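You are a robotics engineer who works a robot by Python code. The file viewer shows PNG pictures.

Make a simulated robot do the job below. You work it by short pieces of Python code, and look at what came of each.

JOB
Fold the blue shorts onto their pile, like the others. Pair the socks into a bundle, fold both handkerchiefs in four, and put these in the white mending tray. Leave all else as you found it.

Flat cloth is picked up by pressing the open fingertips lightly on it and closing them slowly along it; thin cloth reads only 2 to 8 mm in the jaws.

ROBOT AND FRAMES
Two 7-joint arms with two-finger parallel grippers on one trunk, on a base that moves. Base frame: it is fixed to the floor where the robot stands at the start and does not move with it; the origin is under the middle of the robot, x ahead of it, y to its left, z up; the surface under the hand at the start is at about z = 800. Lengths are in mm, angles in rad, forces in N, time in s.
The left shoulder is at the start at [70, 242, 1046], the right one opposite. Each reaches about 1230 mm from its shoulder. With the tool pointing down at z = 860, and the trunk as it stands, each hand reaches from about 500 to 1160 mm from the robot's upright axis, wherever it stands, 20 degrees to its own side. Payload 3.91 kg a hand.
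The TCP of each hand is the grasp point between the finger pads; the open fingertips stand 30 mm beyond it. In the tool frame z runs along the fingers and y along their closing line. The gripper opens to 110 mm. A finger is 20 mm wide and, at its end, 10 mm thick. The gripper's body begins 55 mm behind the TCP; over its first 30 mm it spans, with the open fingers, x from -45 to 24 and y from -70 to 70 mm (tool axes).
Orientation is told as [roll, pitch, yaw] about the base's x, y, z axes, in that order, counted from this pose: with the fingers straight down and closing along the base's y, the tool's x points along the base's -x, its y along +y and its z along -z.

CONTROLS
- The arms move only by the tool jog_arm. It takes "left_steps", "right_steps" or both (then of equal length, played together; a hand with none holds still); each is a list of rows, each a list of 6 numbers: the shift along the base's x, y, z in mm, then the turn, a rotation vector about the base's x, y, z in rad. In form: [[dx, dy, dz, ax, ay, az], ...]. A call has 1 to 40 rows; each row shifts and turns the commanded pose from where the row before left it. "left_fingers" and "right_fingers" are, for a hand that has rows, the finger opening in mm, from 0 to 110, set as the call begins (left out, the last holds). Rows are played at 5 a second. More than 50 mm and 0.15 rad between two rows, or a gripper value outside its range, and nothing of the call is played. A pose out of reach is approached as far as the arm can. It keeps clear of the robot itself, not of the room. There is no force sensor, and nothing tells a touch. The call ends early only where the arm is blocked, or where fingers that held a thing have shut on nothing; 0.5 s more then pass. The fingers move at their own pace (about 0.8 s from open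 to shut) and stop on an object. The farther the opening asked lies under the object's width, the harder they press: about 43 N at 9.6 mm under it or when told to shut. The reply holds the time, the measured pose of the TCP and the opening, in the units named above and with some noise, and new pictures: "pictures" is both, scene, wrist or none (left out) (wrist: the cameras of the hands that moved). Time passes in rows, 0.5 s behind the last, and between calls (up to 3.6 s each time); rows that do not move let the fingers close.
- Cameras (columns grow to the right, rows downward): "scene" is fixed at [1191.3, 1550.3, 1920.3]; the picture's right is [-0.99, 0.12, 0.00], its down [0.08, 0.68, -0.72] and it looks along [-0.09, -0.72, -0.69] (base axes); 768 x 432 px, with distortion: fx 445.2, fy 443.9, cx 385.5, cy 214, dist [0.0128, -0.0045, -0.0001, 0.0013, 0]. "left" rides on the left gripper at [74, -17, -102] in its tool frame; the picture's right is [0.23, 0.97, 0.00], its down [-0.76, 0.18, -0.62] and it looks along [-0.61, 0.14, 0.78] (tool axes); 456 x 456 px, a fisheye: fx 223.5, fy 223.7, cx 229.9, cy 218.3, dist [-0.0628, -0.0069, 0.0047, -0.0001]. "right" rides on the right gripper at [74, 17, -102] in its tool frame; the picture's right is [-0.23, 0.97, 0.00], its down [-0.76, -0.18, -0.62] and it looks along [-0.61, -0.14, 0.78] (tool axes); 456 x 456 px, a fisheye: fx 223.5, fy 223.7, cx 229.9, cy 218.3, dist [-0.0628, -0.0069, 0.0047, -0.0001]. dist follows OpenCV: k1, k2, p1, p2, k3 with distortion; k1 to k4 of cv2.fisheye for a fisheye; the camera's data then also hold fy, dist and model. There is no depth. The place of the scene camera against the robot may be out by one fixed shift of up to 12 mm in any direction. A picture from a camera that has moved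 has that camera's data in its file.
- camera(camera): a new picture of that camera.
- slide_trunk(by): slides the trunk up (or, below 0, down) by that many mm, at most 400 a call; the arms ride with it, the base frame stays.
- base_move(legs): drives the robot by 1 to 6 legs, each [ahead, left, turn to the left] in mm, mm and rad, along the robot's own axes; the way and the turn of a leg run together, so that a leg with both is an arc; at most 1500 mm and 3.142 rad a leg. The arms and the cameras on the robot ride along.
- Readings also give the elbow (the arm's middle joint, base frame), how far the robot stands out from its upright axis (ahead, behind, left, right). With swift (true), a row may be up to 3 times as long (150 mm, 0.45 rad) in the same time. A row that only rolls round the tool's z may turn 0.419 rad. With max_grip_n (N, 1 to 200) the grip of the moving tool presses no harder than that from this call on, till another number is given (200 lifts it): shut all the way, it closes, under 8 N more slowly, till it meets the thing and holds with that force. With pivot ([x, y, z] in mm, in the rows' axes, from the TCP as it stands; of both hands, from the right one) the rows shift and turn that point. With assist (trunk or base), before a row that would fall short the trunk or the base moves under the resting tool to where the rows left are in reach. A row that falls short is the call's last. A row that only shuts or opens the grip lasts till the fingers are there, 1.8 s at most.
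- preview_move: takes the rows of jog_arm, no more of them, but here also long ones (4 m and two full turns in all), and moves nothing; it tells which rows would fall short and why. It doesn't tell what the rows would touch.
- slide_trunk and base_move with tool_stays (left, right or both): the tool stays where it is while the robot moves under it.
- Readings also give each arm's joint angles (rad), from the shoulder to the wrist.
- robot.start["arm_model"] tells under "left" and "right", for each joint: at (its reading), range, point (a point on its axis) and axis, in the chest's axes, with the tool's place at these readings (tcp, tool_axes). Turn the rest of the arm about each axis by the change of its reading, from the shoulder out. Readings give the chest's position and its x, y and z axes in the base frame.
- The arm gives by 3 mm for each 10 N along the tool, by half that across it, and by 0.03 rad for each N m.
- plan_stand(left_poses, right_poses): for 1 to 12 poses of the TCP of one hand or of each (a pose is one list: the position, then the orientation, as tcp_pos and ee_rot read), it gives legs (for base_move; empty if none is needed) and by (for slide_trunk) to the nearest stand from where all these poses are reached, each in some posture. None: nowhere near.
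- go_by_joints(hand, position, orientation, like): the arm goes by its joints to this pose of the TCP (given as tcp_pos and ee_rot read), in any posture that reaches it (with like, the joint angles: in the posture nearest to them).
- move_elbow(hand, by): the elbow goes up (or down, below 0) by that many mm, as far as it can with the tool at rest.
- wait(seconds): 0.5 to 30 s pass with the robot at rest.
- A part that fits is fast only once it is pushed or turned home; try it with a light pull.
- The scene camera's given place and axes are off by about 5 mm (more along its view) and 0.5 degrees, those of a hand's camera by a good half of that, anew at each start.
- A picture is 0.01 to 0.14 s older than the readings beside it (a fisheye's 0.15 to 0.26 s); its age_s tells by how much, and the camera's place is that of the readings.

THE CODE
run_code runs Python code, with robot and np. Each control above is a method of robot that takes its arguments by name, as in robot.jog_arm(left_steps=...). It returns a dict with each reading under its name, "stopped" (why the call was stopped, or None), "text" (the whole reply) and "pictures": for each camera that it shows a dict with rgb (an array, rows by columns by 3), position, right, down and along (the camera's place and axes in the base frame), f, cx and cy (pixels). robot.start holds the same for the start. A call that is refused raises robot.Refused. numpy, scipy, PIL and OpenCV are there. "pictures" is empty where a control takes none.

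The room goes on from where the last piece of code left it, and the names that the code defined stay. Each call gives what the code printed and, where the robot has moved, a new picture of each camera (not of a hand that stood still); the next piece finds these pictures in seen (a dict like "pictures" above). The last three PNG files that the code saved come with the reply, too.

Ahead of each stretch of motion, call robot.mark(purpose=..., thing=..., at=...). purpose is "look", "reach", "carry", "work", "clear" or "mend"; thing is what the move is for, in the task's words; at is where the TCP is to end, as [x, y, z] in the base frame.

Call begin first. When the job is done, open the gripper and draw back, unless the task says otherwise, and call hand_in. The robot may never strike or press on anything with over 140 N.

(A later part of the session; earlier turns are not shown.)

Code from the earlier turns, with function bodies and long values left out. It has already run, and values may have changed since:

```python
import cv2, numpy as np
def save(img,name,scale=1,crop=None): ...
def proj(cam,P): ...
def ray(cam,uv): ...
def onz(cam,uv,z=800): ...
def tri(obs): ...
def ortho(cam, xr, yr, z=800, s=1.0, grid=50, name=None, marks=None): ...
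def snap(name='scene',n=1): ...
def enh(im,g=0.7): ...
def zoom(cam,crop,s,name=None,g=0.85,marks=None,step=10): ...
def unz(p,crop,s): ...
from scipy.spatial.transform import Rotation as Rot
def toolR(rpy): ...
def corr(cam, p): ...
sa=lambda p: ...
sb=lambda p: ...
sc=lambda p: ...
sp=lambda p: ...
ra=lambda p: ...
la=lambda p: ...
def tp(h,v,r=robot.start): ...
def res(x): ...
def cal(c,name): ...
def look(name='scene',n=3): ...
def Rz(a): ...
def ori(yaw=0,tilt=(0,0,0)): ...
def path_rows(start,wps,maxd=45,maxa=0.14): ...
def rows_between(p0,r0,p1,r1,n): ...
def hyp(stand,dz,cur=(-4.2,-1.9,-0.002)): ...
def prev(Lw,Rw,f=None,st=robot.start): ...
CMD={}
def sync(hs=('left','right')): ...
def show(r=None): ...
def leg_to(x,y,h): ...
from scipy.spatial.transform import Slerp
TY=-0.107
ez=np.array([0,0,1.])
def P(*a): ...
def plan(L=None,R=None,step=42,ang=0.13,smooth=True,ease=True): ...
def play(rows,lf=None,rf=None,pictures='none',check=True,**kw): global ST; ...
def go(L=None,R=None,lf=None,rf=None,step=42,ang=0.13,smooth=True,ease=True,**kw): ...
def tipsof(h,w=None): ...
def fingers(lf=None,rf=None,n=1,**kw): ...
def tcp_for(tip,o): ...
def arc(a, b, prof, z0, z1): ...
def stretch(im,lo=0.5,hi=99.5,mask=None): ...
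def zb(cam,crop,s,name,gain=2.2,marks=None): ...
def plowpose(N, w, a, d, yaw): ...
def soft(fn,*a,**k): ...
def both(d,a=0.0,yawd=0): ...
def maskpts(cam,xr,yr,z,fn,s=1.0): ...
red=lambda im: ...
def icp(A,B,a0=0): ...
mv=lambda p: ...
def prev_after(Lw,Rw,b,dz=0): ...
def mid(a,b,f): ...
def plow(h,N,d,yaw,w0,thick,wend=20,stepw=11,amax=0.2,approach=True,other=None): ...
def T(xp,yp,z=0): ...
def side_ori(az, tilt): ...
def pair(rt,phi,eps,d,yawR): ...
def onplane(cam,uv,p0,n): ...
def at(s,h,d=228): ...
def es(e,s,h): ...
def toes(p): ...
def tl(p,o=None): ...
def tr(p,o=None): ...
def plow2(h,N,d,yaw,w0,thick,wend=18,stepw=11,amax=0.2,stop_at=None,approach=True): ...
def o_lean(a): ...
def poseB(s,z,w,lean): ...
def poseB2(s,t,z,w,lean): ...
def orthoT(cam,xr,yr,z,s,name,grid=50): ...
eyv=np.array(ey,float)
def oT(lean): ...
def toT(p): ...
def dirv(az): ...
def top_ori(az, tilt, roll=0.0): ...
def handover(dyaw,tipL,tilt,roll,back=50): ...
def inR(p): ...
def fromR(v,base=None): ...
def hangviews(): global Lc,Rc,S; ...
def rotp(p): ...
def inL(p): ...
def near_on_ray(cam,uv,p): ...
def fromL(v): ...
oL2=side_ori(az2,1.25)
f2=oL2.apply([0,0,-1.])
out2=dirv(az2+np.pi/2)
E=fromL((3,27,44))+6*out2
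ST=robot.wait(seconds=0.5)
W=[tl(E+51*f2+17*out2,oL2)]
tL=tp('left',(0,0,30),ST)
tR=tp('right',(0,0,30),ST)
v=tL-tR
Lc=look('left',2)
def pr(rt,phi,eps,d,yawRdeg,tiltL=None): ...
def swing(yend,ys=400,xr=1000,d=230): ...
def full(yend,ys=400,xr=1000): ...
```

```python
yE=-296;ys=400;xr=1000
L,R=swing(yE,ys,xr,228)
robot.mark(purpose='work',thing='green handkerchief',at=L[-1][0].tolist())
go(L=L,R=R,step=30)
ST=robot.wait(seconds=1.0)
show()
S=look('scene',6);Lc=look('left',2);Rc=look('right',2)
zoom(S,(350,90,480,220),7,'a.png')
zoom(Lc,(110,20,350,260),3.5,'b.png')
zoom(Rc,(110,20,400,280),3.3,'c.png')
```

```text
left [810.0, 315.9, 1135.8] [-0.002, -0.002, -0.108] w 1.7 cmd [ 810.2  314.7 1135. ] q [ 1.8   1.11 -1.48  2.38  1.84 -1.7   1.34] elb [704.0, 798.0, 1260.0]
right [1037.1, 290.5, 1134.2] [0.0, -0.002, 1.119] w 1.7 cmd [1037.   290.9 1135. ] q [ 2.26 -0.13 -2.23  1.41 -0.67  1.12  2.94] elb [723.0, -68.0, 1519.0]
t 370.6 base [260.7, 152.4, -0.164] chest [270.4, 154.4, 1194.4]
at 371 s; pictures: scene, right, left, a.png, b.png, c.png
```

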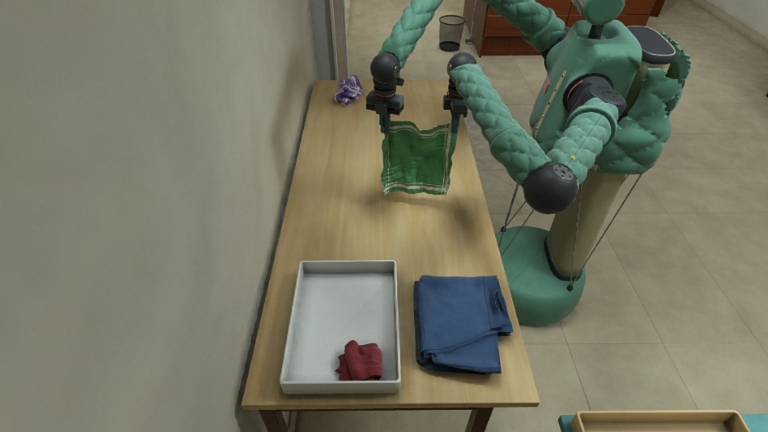

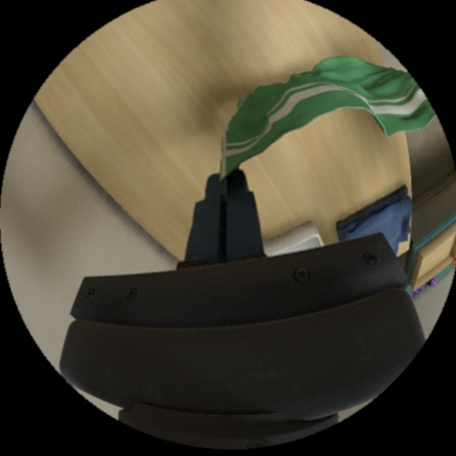

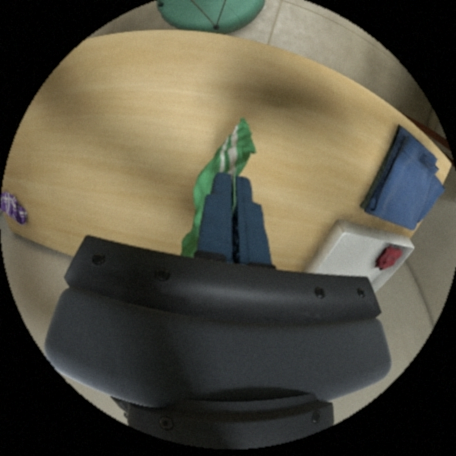

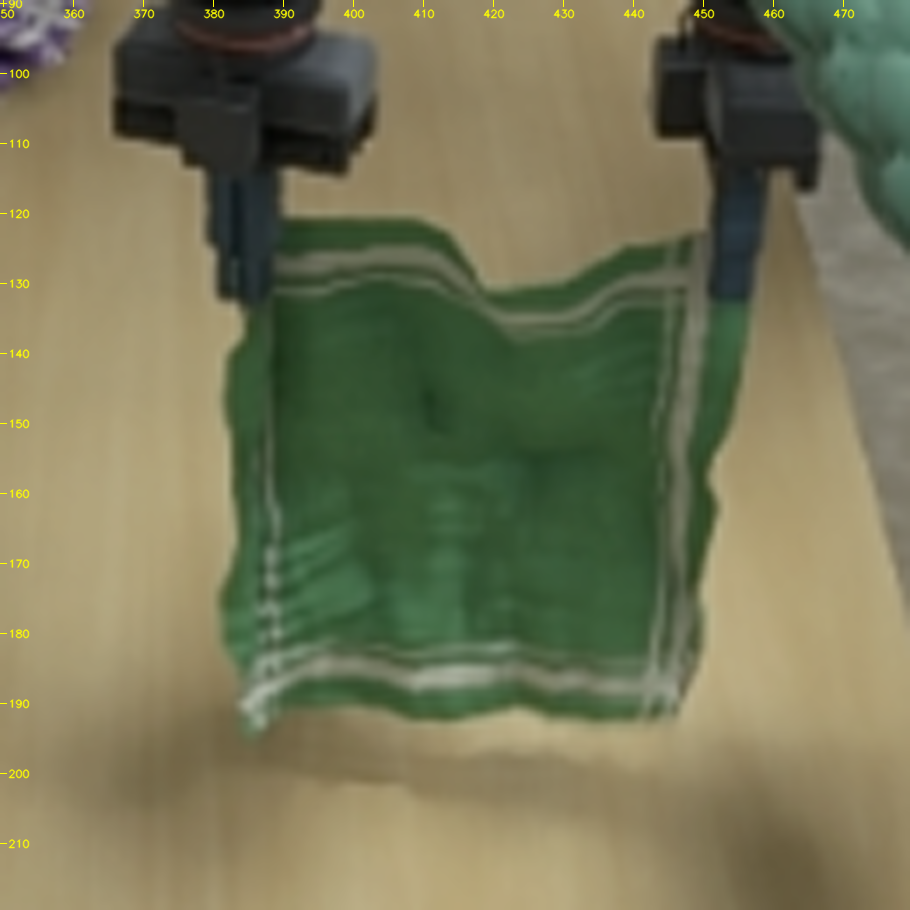

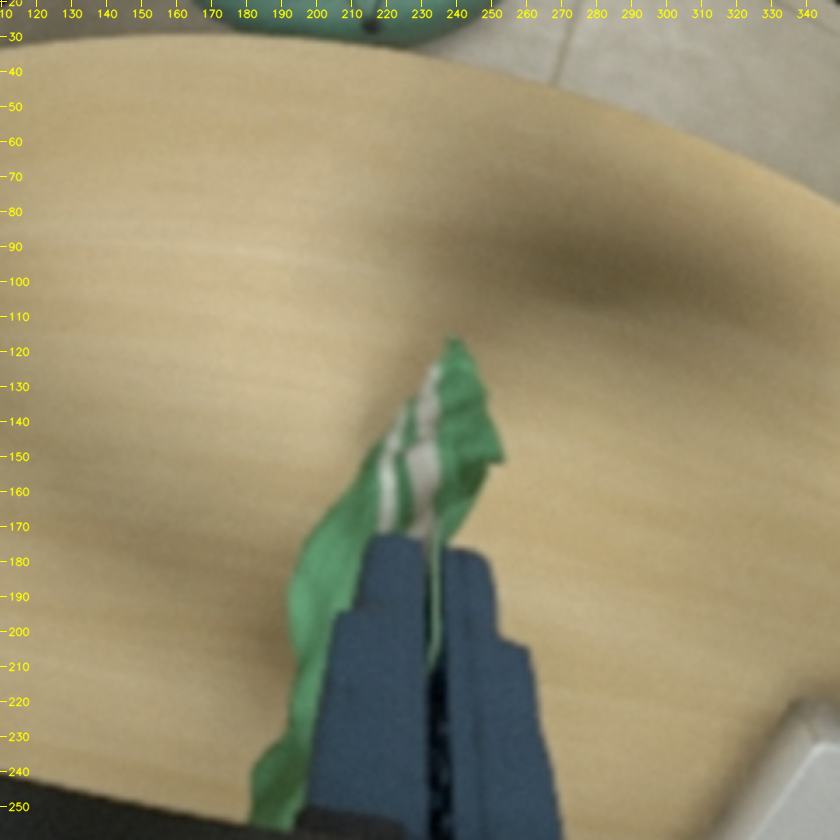

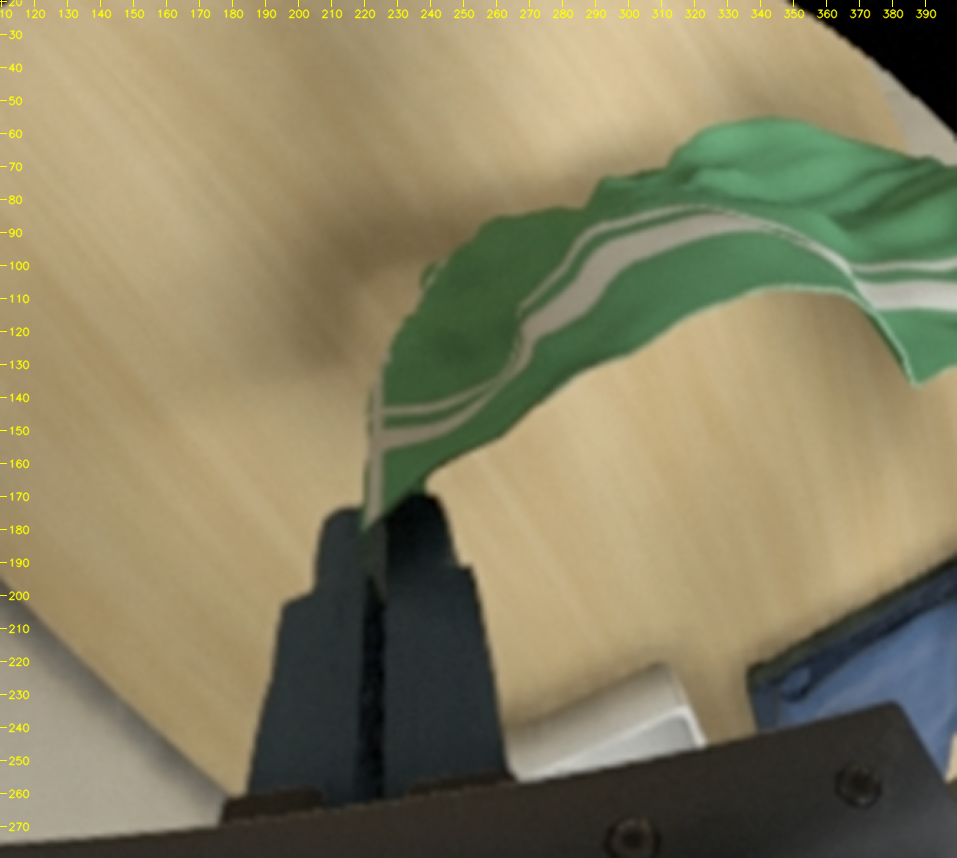

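```python
def pp(y,h,d=238,yaw=None,xr_=None,dyL=0):
    l,r=pr(T((xr if xr_ is None else xr_),y,800+h),174,0,d,yE if yaw is None else yaw)
    return (l[0]+dyL*eyv,l[1]),r
Ws=[pp(ys-8,268,236),pp(ys-50,232,238),pp(ys-155,150,238),pp(ys-250,95,238)]
robot.mark(purpose='work',thing='green handkerchief',at=Ws[-1][0][0].tolist())
go(L=[w[0] for w in Ws],R=[w[1] for w in Ws],step=26)
show()
S=look('scene',6);Lc=look('left',2);Rc=look('right',2)
orthoT(S,(680,1100),(30,480),801,2.1,'a.png')
orthoT(Lc,(680,1100),(30,480),801,2.1,'b.png')
orthoT(Rc,(680,1100),(30,480),801,2.1,'c.png')
```

```text
left [773.2, 67.7, 925.8] [0.0, 0.0, -0.108] w 1.7 cmd [773.6  67.2 925. ] q [ 1.53  0.56 -1.7   2.27  1.44 -1.48  1.78] elb [880.0, 552.0, 1170.0]
right [1010.6, 42.5, 923.9] [0.0, -0.002, 1.117] w 1.7 cmd [1010.3   42.3  925. ] q [ 2.16  0.11 -2.52  1.74 -0.9   0.75  2.89] elb [742.0, -212.0, 1468.0]
t 375.3 base [260.7, 152.3, -0.166] chest [271.2, 150.0, 1191.8]
at 375 s; pictures: scene, right, left, a.png, b.png, c.png
```

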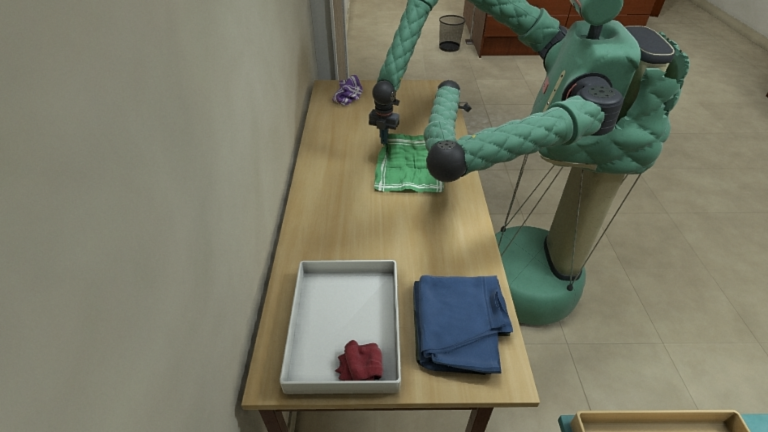

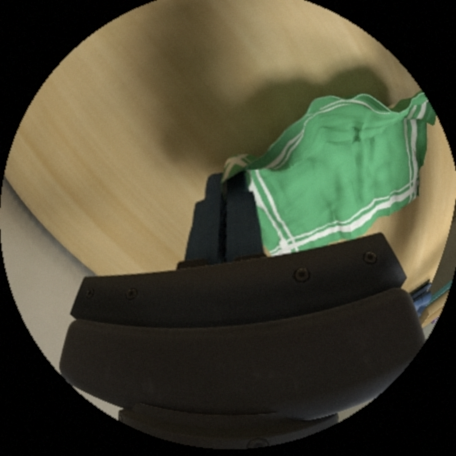

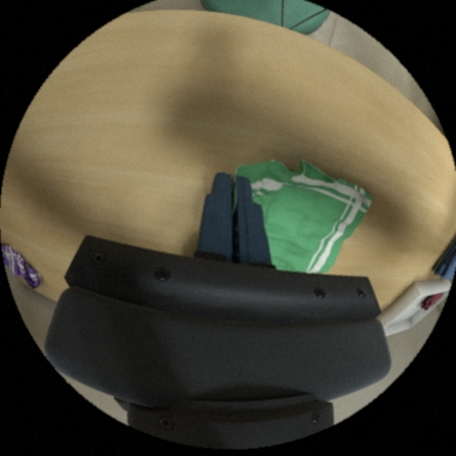

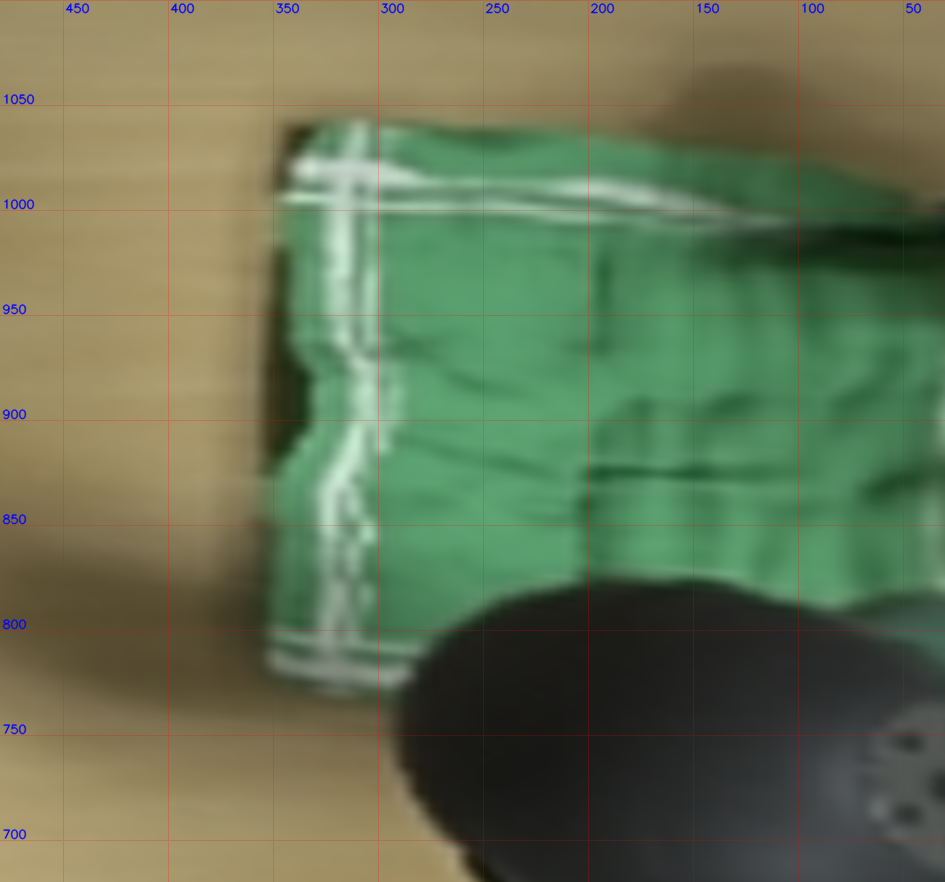

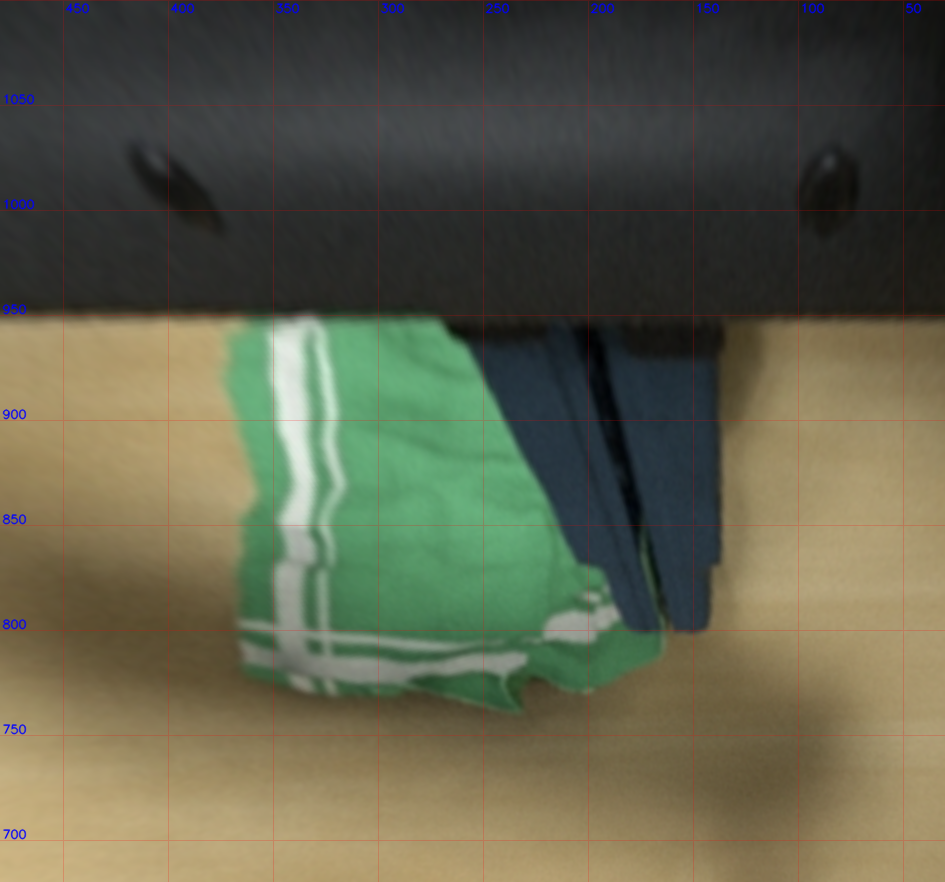

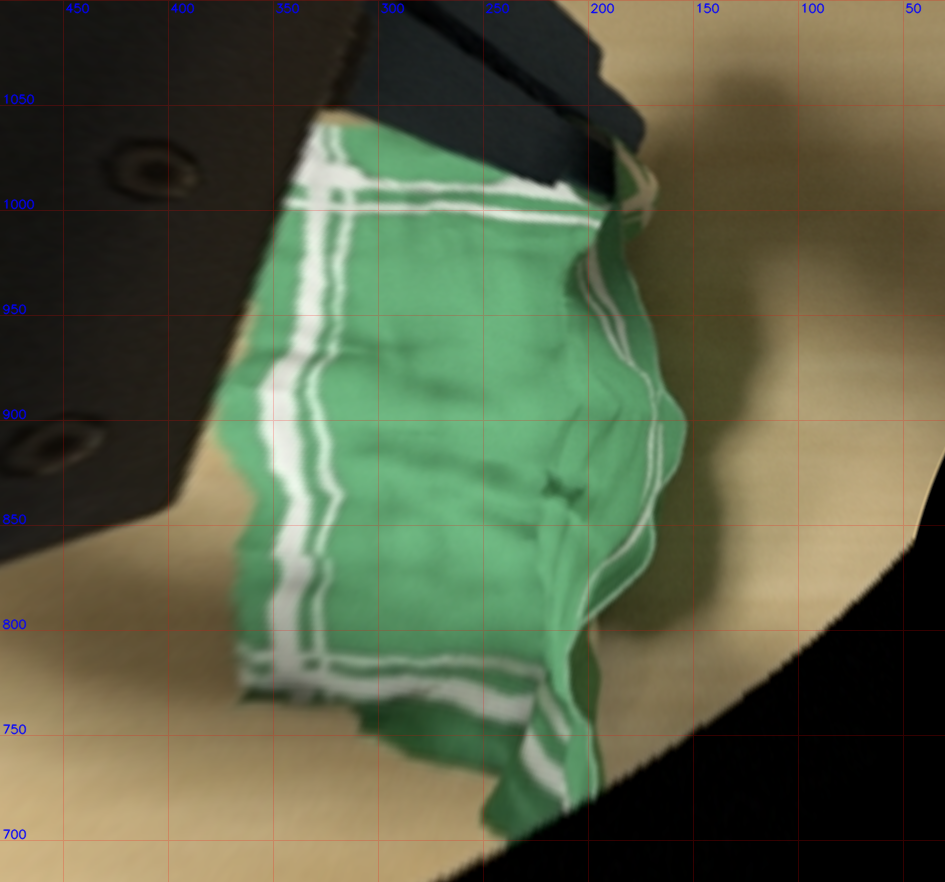

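```python
zoom(Lc,(230,130,390,290),6,'b.png')
zoom(Rc,(330,70,450,230),6,'c.png')
```

```text
at 375 s; pictures: b.png, c.png
```

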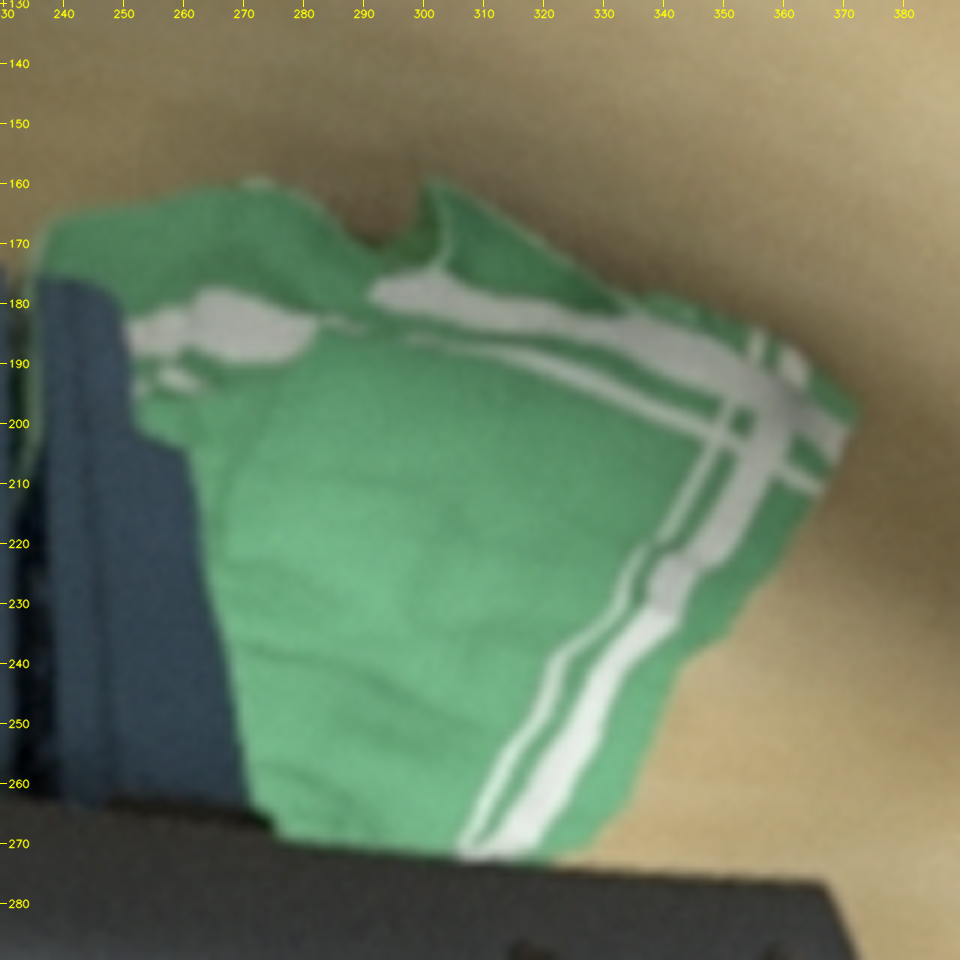

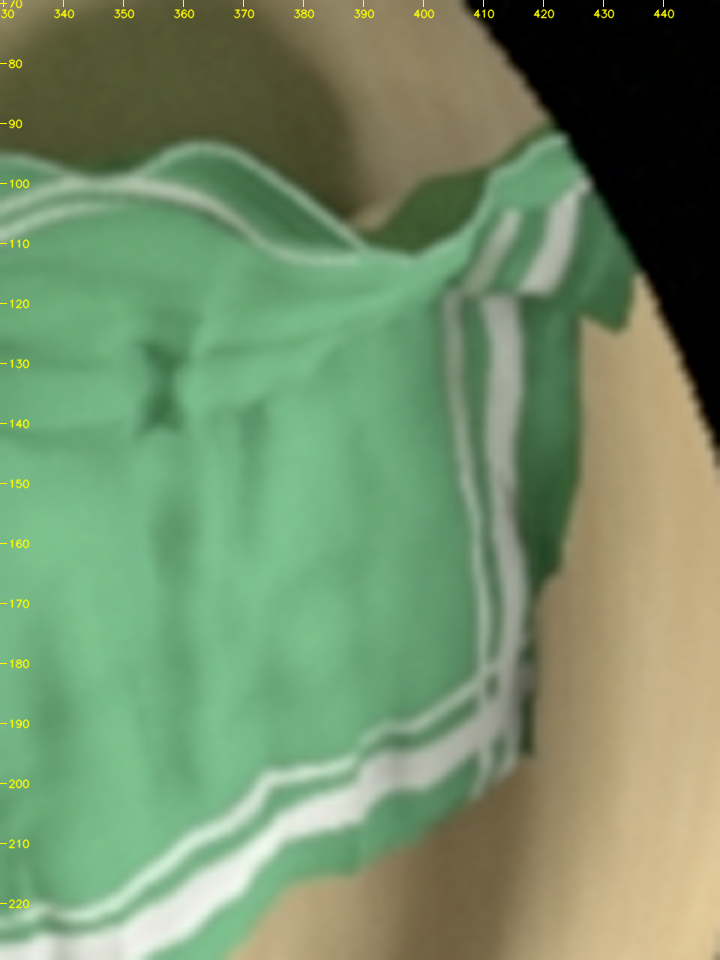

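```python
def pq(y,h,xl,xr_,lean,leanR=None,yaw=None):
    rv=np.cross(ez,eyv)
    oL_=ori(TY,lean*rv);oR_=ori(np.radians(yE if yaw is None else yaw),(lean if leanR is None else leanR)*rv)
    return tl(T(xl,y,800+h),oL_),tr(T(xr_,y,800+h),oR_)
for lr in (0.4,0.25,0.0):
    Ws=[pq(195,104,765,1008,0.08,lr*0.2),pq(255,86,767,1013,0.2,lr*0.5),pq(303,44,768,1016,0.35,lr*0.85),pq(322,18,768,1016,0.4,lr)]
    rows=plan(L=[w[0] for w in Ws],R=[w[1] for w in Ws],step=24)
    t=robot.preview_move(left_steps=rows['left'].tolist(),right_steps=rows['right'].tolist())['text'];print(lr,t[:300])
    if 'every row' in t: break
robot.mark(purpose='work',thing='green handkerchief',at=Ws[-1][0][0].tolist())
go(L=[w[0] for w in Ws],R=[w[1] for w in Ws],step=24)
show()
S=look('scene',6);Lc=look('left',2);Rc=look('right',2)
orthoT(S,(700,1100),(100,450),801,2.3,'a.png')
orthoT(Lc,(700,1100),(100,450),801,2.3,'b.png')
orthoT(Rc,(700,1100),(100,450),801,2.3,'c.png')
```

```text
0.4 every row is in reach
left [799.2, 250.4, 846.4] [-0.394, 0.0, -0.112] w 1.7 cmd [799.2 249.8 845.6] q [ 1.32  1.12 -1.7   2.36  1.33 -1.02  1.29] elb [699.0, 801.0, 1124.0]
right [1045.8, 224.2, 844.9] [-0.136, 0.377, 1.094] w 1.7 cmd [1045.8  223.3  845.6] q [ 1.98 -0.36 -2.56  1.32 -0.85  1.1   3.03] elb [786.0, 31.0, 1368.0]
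t 378.4 base [260.7, 152.4, -0.164] chest [270.9, 155.0, 1195.0]
at 378 s; pictures: scene, right, left, a.png, b.png, c.png
```

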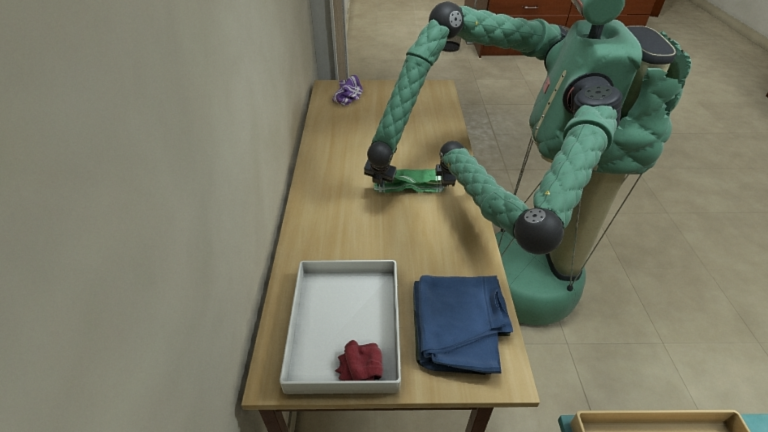

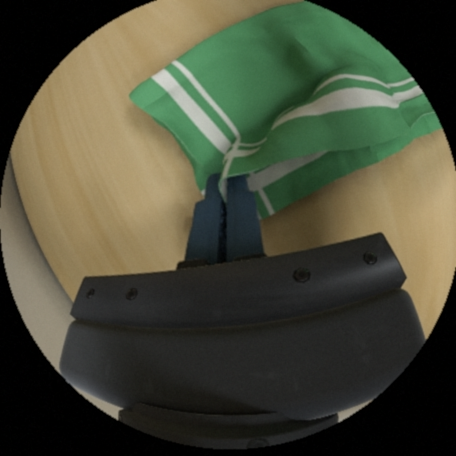

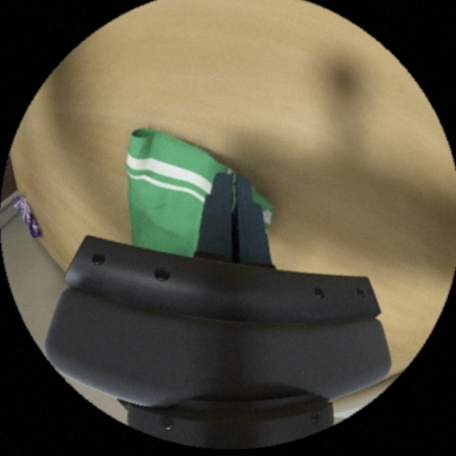

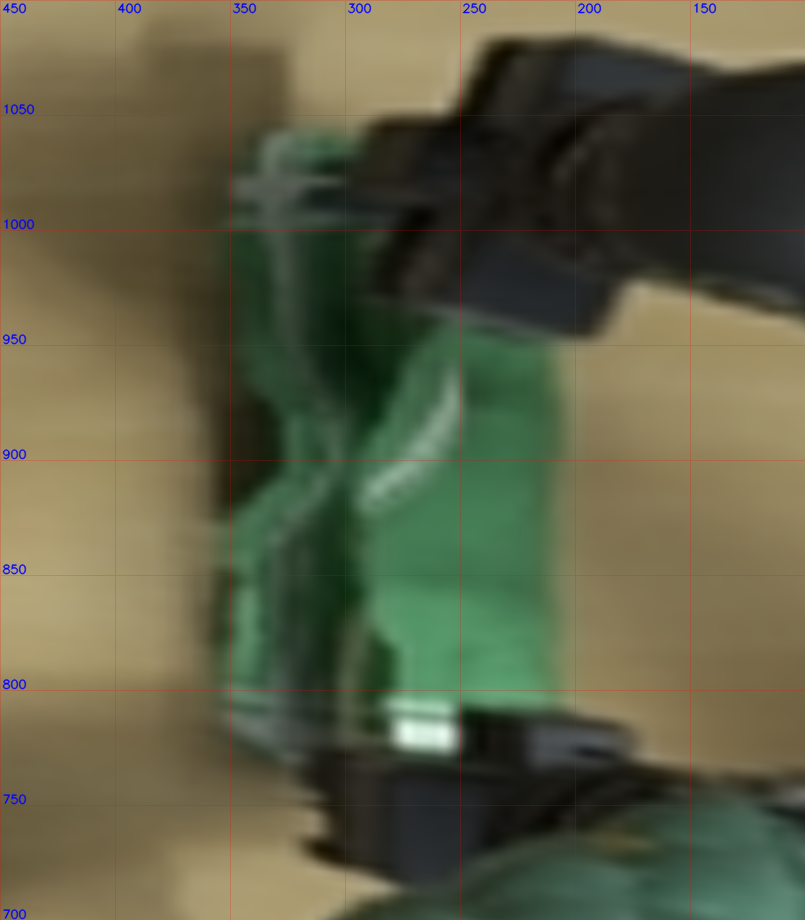

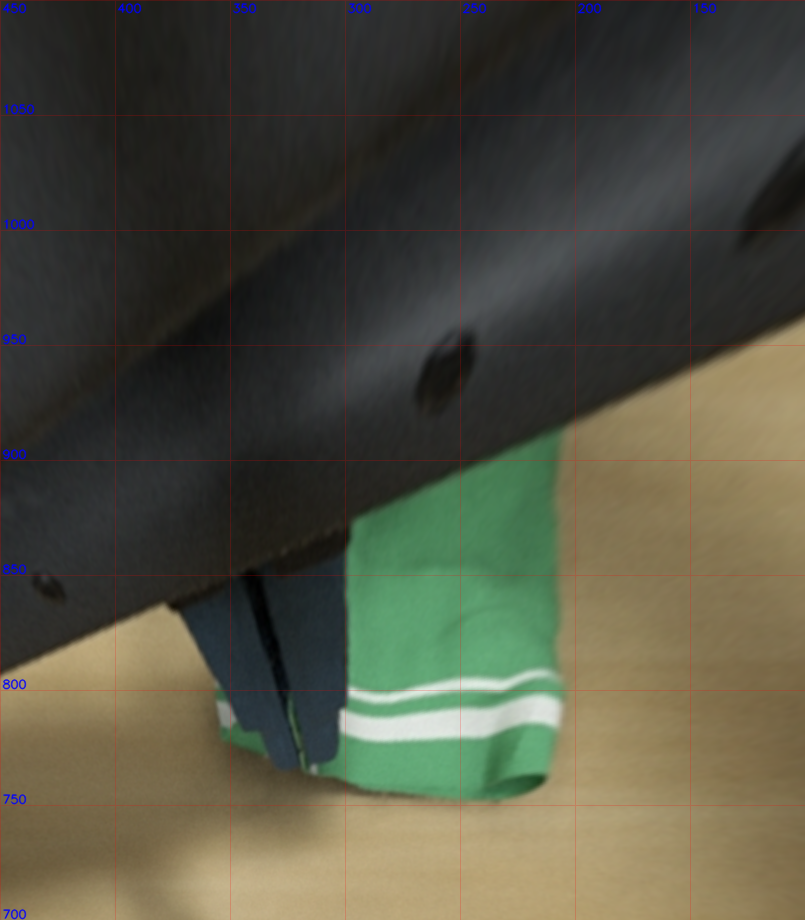

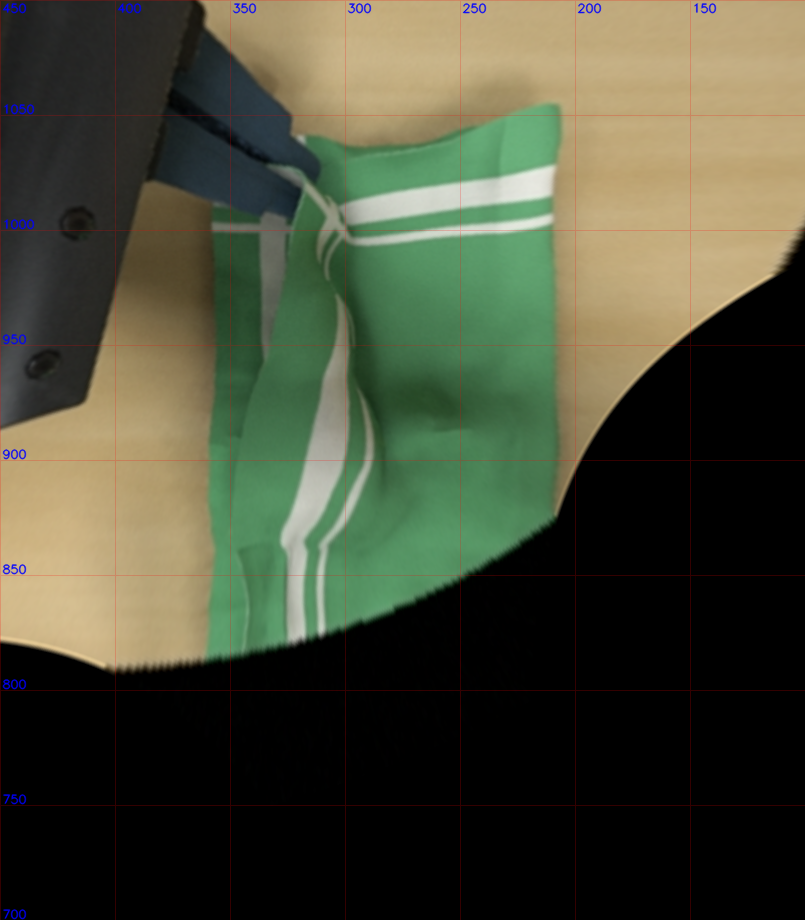

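```python
w1=pq(330,8,767,1017,0.4,0.4,yaw=-291)
go(L=[w1[0]],R=[w1[1]],step=12)
robot.mark(purpose='clear',thing='green handkerchief',at=pq(375,60,767,1017,0.2)[0][0].tolist())
w2=pq(334,14,767,1017,0.35,0.35,yaw=-289);w3=pq(345,14,767,1017,0.25,0.25,yaw=-285)
soft(go,L=[w2[0],w3[0]],R=[w2[1],w3[1]],lf=34,rf=34,step=8,ease=False)
show()
Lc=look('left',2);Rc=look('right',2)
zoom(Lc,(110,100,350,280),4,'b.png')
zoom(Rc,(110,60,350,280),4,'c.png')
```

```text
left [800.1, 267.7, 843.7] [-0.246, -0.002, -0.106] w 33.7 cmd [800.3 268.5 843.1] q [ 1.35  1.1  -1.72  2.37  1.29 -1.17  1.35] elb [708.0, 795.1, 1129.0]
right [1049.1, 241.5, 841.7] [-0.033, 0.248, 1.307] w 33.7 cmd [1048.8  241.8  843.1] q [ 1.9  -0.22 -2.37  1.34 -1.03  1.1   2.92] elb [809.0, -39.0, 1336.0]
t 380.9 base [260.7, 152.3, -0.166] chest [271.1, 154.3, 1194.0]
at 381 s; pictures: scene, right, left, b.png, c.png
```

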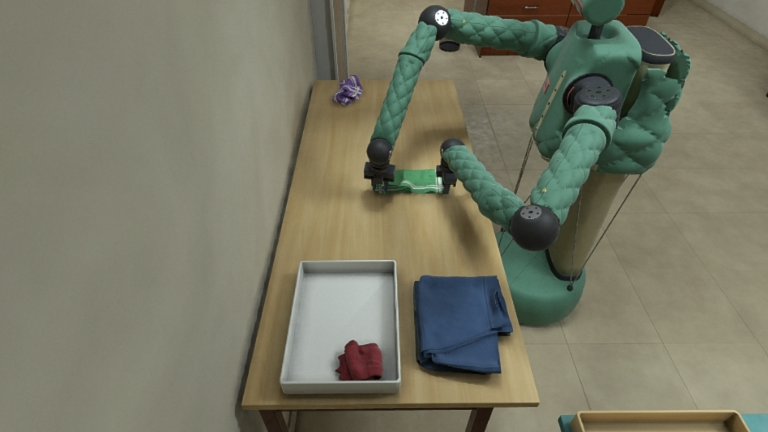

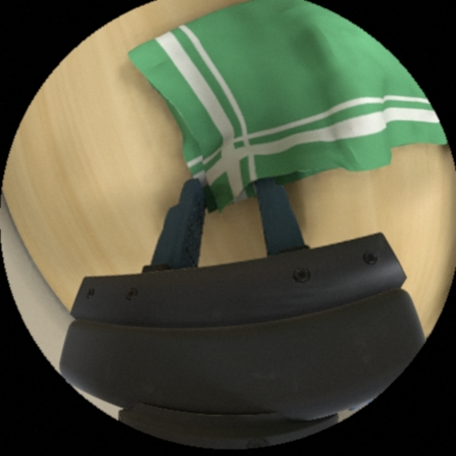

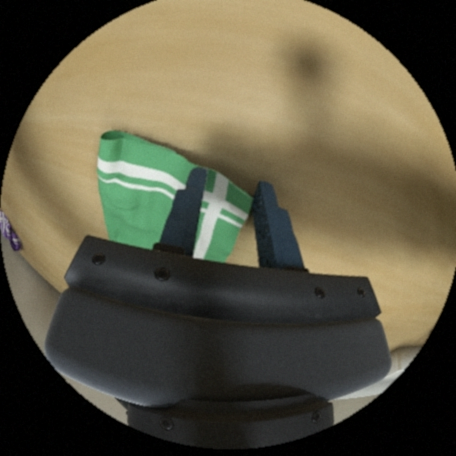

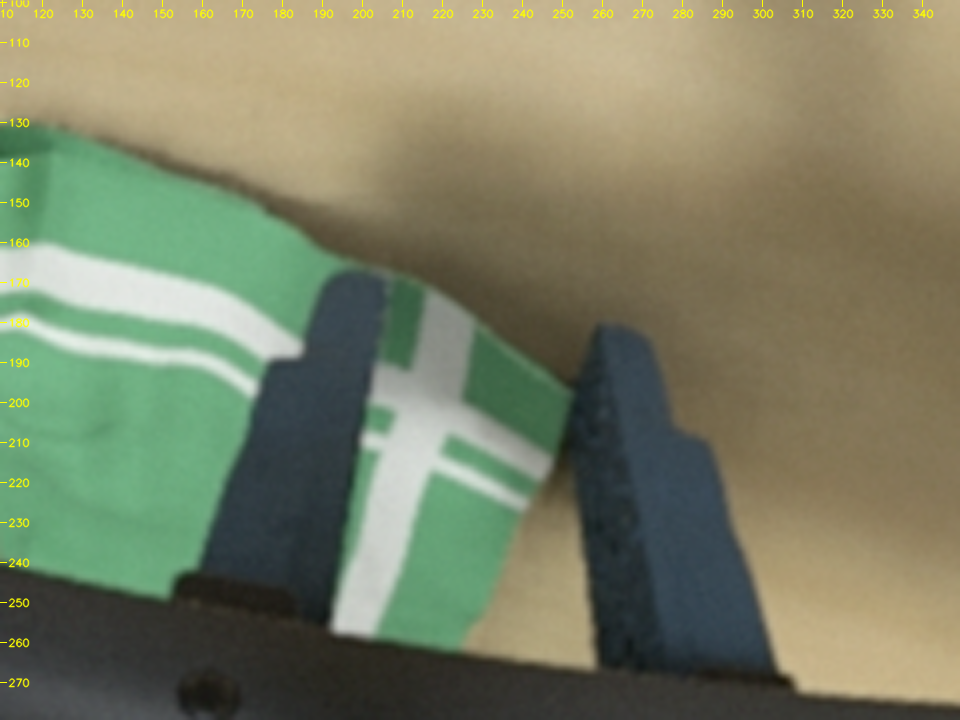

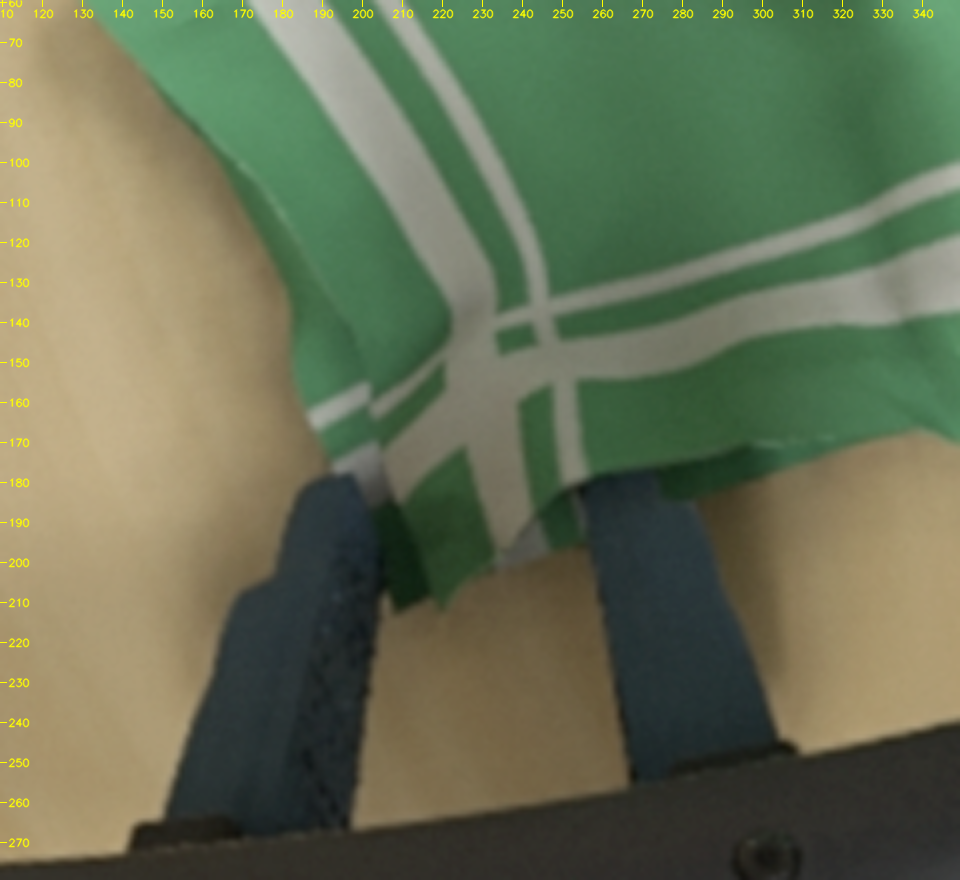

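```python
AM=robot.start['arm_model']
print({k:v for k,v in AM['left'].items()})
print({k:ST[k] for k in ST if k not in('pictures','text')})
```

```text
{'at': [1.78669, 1.12644, -1.58511, 1.88635, 1.70798, -1.70868, 0.76882], 'range': [[-1.15192, 2.96706], [-0.40143, 2.56563], [-2.56563, 2.56563], [0.03491, 2.51327], [-2.86234, 2.86234], [-2.00713, 2.00713], [-3.00197, 3.00197]], 'point': [[60.6, 154.7, 1.5], [60.6, 241.4, 1.6], [128.6, 387.8, 17.3], [320.0, 713.6, 60.9], [458.4, 630.5, 90.0], [699.2, 396.6, 140.2], [700.2, 396.8, 85.2]], 'axis': [[0.0, -1.0, -0.0011], [-0.223, -0.0011, 0.9748], [-0.4191, -0.9028, -0.0969], [0.2105, 0.0072, -0.9776], [-0.7096, 0.6889, -0.1477], [-0.6949, -0.719, -0.015], [-0.0178, -0.0036, 0.9998]], 'slides': [False, False, False, False, False, False, False], 'tcp': [702.6, 397.3, -49.8], 'tool_axes': [[-0.9998, -0.0002, -0.0179], [-0.0003, 1.0, 0.0036], [0.0178, 0.0036, -0.9998]]}
{'stopped': None, 'time_s': 380.9, 'left_tcp_pos': [800.1, 267.7, 843.7], 'left_ee_rot': [-0.246, -0.002, -0.106], 'left_gripper_width': 33.7, 'left_joint angles': [1.353, 1.1, -1.723, 2.37, 1.292, -1.166, 1.347], 'left_elbow': [708.0, 795.1, 1129.0], 'right_tcp_pos': [1049.1, 241.5, 841.7], 'right_ee_rot': [-0.033, 0.248, 1.307], 'right_gripper_width': 33.7, 'right_joint angles': [1.895, -0.222, -2.372, 1.335, -1.035, 1.103, 2.915], 'right_elbow': [809.0, -39.0, 1336.0], "left joints allow a turn about the tool's z of": [4.363, -1.745], "right joints allow a turn about the tool's z of": [0.175, -5.934], 'trunk travel left (down, up)': [-641.0, 299.0], 'robot x, y, heading': [260.7, 152.3, -0.166], 'stands out': [820.0, 270.0, 790.0, 320.0], 'chest position': [271.1, 154.3, 1194.0], 'chest axes': [[0.9869, -0.1608, -0.0094], [0.1607, 0.987, -0.0047], [0.0101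, 0.0031, 0.9999]]}
at 381 s; pictures: none, as the robot has not moved
```

```python
def fk(h,q,st=None,full=False):
    st=st or ST;m=AM[h]
    Rm=np.eye(3);t=np.zeros(3);pts_=[];axs=[]
    for i in range(7):
        a=np.array(m['axis'][i]);p=np.array(m['point'][i])
        pts_.append(Rm@p+t);axs.append(Rm@a)
        Ri=Rot.from_rotvec(a*(q[i]-m['at'][i])).as_matrix()
        t=Rm@(p-Ri@p)+t;Rm=Rm@Ri
    C=np.array(st['chest axes']).T;c=np.array(st['chest position'])
    pos=C@(Rm@np.array(m['tcp'])+t)+c
    Tm=C@Rm@np.array(m['tool_axes']).T
    o=Rot.from_matrix(Tm@np.diag([-1,1,-1.]))
    if full: return pos,o,[C@p+c for p in pts_],[C@a for a in axs]
    return pos,o
def ik(h,q0,pos,o,st=None,it=60):
    q=np.array(q0,float);rg=np.array(AM[h]['range'])
    for k in range(it):
        p,r,ps,ax=fk(h,q,st,True)
        e=np.r_[(pos-p)/300,(o*r.inv()).as_rotvec()]
        if np.linalg.norm(e)<1e-3 and k>3: break
        J=np.array([np.r_[np.cross(a,p-pp_)/300,a] for a,pp_ in zip(ax,ps)]).T
        u=(q-rg.mean(1))/(rg[:,1]-rg[:,0])*2
        w=1/(1+ (np.abs(u)>0.8)*((np.abs(u)-0.8)*10)**2*5)
        Jw=J*w;dq=w*(J.T@np.linalg.solve(Jw@J.T+1e-4*np.eye(6),e))
        q=np.clip(q+dq*min(1,0.2/np.abs(dq).max()),rg[:,0],rg[:,1])
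    return q,np.linalg.norm(e)
def simpath(h,W,q0=None,start=None,st=None,verbose=True):
    st=st or ST;q=np.array(q0 if q0 is not None else st[h+'_joint angles']);p0,o0=start or CMD[h]
    for p1,o1 in W:
        n=int(max(np.linalg.norm(p1-p0)/40,(o1*o0.inv()).magnitude()/0.12))+1;worst=0
        sl=Slerp([0,1],Rot.concatenate([o0,o1]))
        for s in np.linspace(0,1,n+1)[1:]:
            q,e=ik(h,q,p0+(p1-p0)*s,sl(s),st,15);worst=max(worst,e)
        ps=fk(h,q,st,True)[2]
        if verbose: print(' q',np.round(q,2),'err',round(worst,3),'elbowT',toT(ps[3]),'wristT',toT(ps[5]))
        p0,o0=p1,o1
    return q
for h in('left','right'):
    p,o=fk(h,ST[h+'_joint angles']);print(p,o.as_euler('xyz'),toT(fk(h,ST[h+'_joint angles'],full=True)[2][1]))
def edge_ori(az,pitch,cam=1):
    # fingers point toward azimuth az, pitched down; closing in the upright plane; cam=+1: camera on the left of the fingers
    return ori(az-cam*np.pi/2,(np.pi/2-pitch)*np.cross(ez,-dirv(az)))
for yy,az,pit,cam in [(640,TY,0.15,1),(640,TY,0.15,-1),(560,TY-0.4,0.15,1),(560,TY-0.4,0.15,-1),(640,TY-0.3,0.3,1),(640,TY-0.3,0.3,-1)]:
    o=edge_ori(az,pit,cam);print(yy,az,pit,cam,o.apply([0,0,-1.]),o.apply([-1,0,0.]))
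    om=Slerp([0,1],Rot.concatenate([ori(TY),o]))(0.5)
    simpath('left',[tl(T(740,480,900),ori(TY)),tl(T(640,yy+40,900),om),tl(T(540,yy,800),o),tl(T(615,yy,800),o)])
```

```text
[794.555 268.021 849.537] [-0.245 -0.011 -0.106] [ 327.  420. 1194.]
[1043.483  241.834  849.969] [-0.044  0.245  1.303] [ 300.  -64. 1196.]
640 -0.107 0.15 1 [ 0.983 -0.106 -0.149] [ 0.107  0.994 -0.   ]
 q [ 1.51  1.33 -1.7   2.45  1.42 -1.47  1.19] err 0.0 elbowT [ 520.  926. 1178.] wristT [ 740.  480. 1120.]
 q [ 1.32  2.06 -1.89  2.51  0.29 -1.11  0.43] err 0.501 elbowT [ 134.  925. 1236.] wristT [ 534.  710. 1026.]
 q [ 0.92  1.76 -2.46  2.45 -1.5  -1.37  0.79] err 0.526 elbowT [ 277.  959. 1216.] wristT [322. 640. 833.]
 q [ 1.11  1.75 -2.44  2.44 -1.34 -1.24  0.74] err 0.0 elbowT [ 279.  960. 1199.] wristT [397. 640. 833.]
640 -0.107 0.15 -1 [ 0.983 -0.106 -0.149] [-0.107 -0.994  0.   ]
 q [ 1.51  1.33 -1.7   2.45  1.42 -1.47  1.19] err 0.0 elbowT [ 520.  926. 1178.] wristT [ 740.  480. 1120.]
 q [ 1.46  2.23 -1.9   2.51  1.38 -0.52  0.97] err 0.109 elbowT [  47.  884. 1213.] wristT [ 503.  746. 1059.]
 q [ 1.72  2.57 -2.57  2.47  1.29  0.42  0.9 ] err 0.336 elbowT [ -89.  754. 1096.] wristT [355. 685. 875.]
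 q [ 1.93  2.57 -2.57  2.46  1.74  0.28  0.47] err 0.349 elbowT [ -59.  752. 1008.] wristT [421. 686. 881.]
560 -0.507 0.15 1 [ 0.864 -0.48  -0.149] [ 0.486  0.874 -0.   ]
 q [ 1.51  1.33 -1.7   2.45  1.42 -1.47  1.19] err 0.0 elbowT [ 520.  926. 1178.] wristT [ 740.  480. 1120.]
 q [ 1.28  2.05 -1.94  2.51  0.17 -0.99  0.43] err 0.703 elbowT [ 143.  928. 1241.] wristT [ 523.  704. 1005.]
 q [ 0.98  1.78 -2.46  2.45 -1.78 -1.05  0.85] err 0.696 elbowT [ 268.  958. 1216.] wristT [340. 645. 833.]
 q [ 1.16  1.76 -2.44  2.43 -1.64 -0.91  0.84] err 0.0 elbowT [ 275.  960. 1196.] wristT [415. 645. 833.]
560 -0.507 0.15 -1 [ 0.864 -0.48  -0.149] [-0.486 -0.874 -0.   ]
 q [ 1.51  1.33 -1.7   2.45  1.42 -1.47  1.19] err 0.0 elbowT [ 520.  926. 1178.] wristT [ 740.  480. 1120.]
 q [ 1.43  2.12 -1.88  2.51  1.49 -0.57  0.88] err 0.152 elbowT [ 103.  913. 1215.] wristT [ 538.  723. 1056.]
 q [ 1.83  2.57 -2.57  2.46  2.86 -0.3  -0.8 ] err 0.313 elbowT [ -76.  754. 1051.] wristT [388. 686. 876.]
 q [ 1.96  2.57 -2.57  2.44  2.82 -0.16 -0.66] err 0.324 elbowT [-53. 752. 995.] wristT [430. 690. 879.]
640 -0.407 0.3 1 [ 0.877 -0.378 -0.296] [0.396 0.918 0.   ]
 q [ 1.51  1.33 -1.7   2.45  1.42 -1.47  1.19] err 0.0 elbowT [ 520.  926. 1178.] wristT [ 740.  480. 1120.]
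 q [ 1.35  2.13 -1.86  2.51  0.48 -0.89  0.18] err 0.428 elbowT [  98.  909. 1240.] wristT [ 522.  728. 1044.]
 q [ 1.68  2.57 -2.55  2.43  0.09  0.2  -0.97] err 0.425 elbowT [ -92.  755. 1113.] wristT [340. 702. 865.]
 q [ 1.83  2.46 -2.57  2.41  0.01  0.05 -0.83] err 0.018 elbowT [ -38.  797. 1057.] wristT [416. 704. 867.]
640 -0.407 0.3 -1 [ 0.877 -0.378 -0.296] [-0.396 -0.918 -0.   ]
 q [ 1.51  1.33 -1.7   2.45  1.42 -1.47  1.19] err 0.0 elbowT [ 520.  926. 1178.] wristT [ 740.  480. 1120.]
 q [ 1.49  2.19 -1.85  2.46  1.61 -0.7   0.76] err 0.034 elbowT [  68.  896. 1205.] wristT [ 532.  763. 1073.]
 q [ 1.73  2.57 -2.55  2.43  2.86 -0.21 -0.62] err 0.081 elbowT [ -88.  755. 1094.] wristT [356. 704. 868.]
 q [ 1.84  2.47 -2.57  2.41  2.86 -0.06 -0.53] err 0.017 elbowT [ -42.  791. 1052.] wristT [415. 704. 867.]
at 381 s; pictures: none, as the robot has not moved
```

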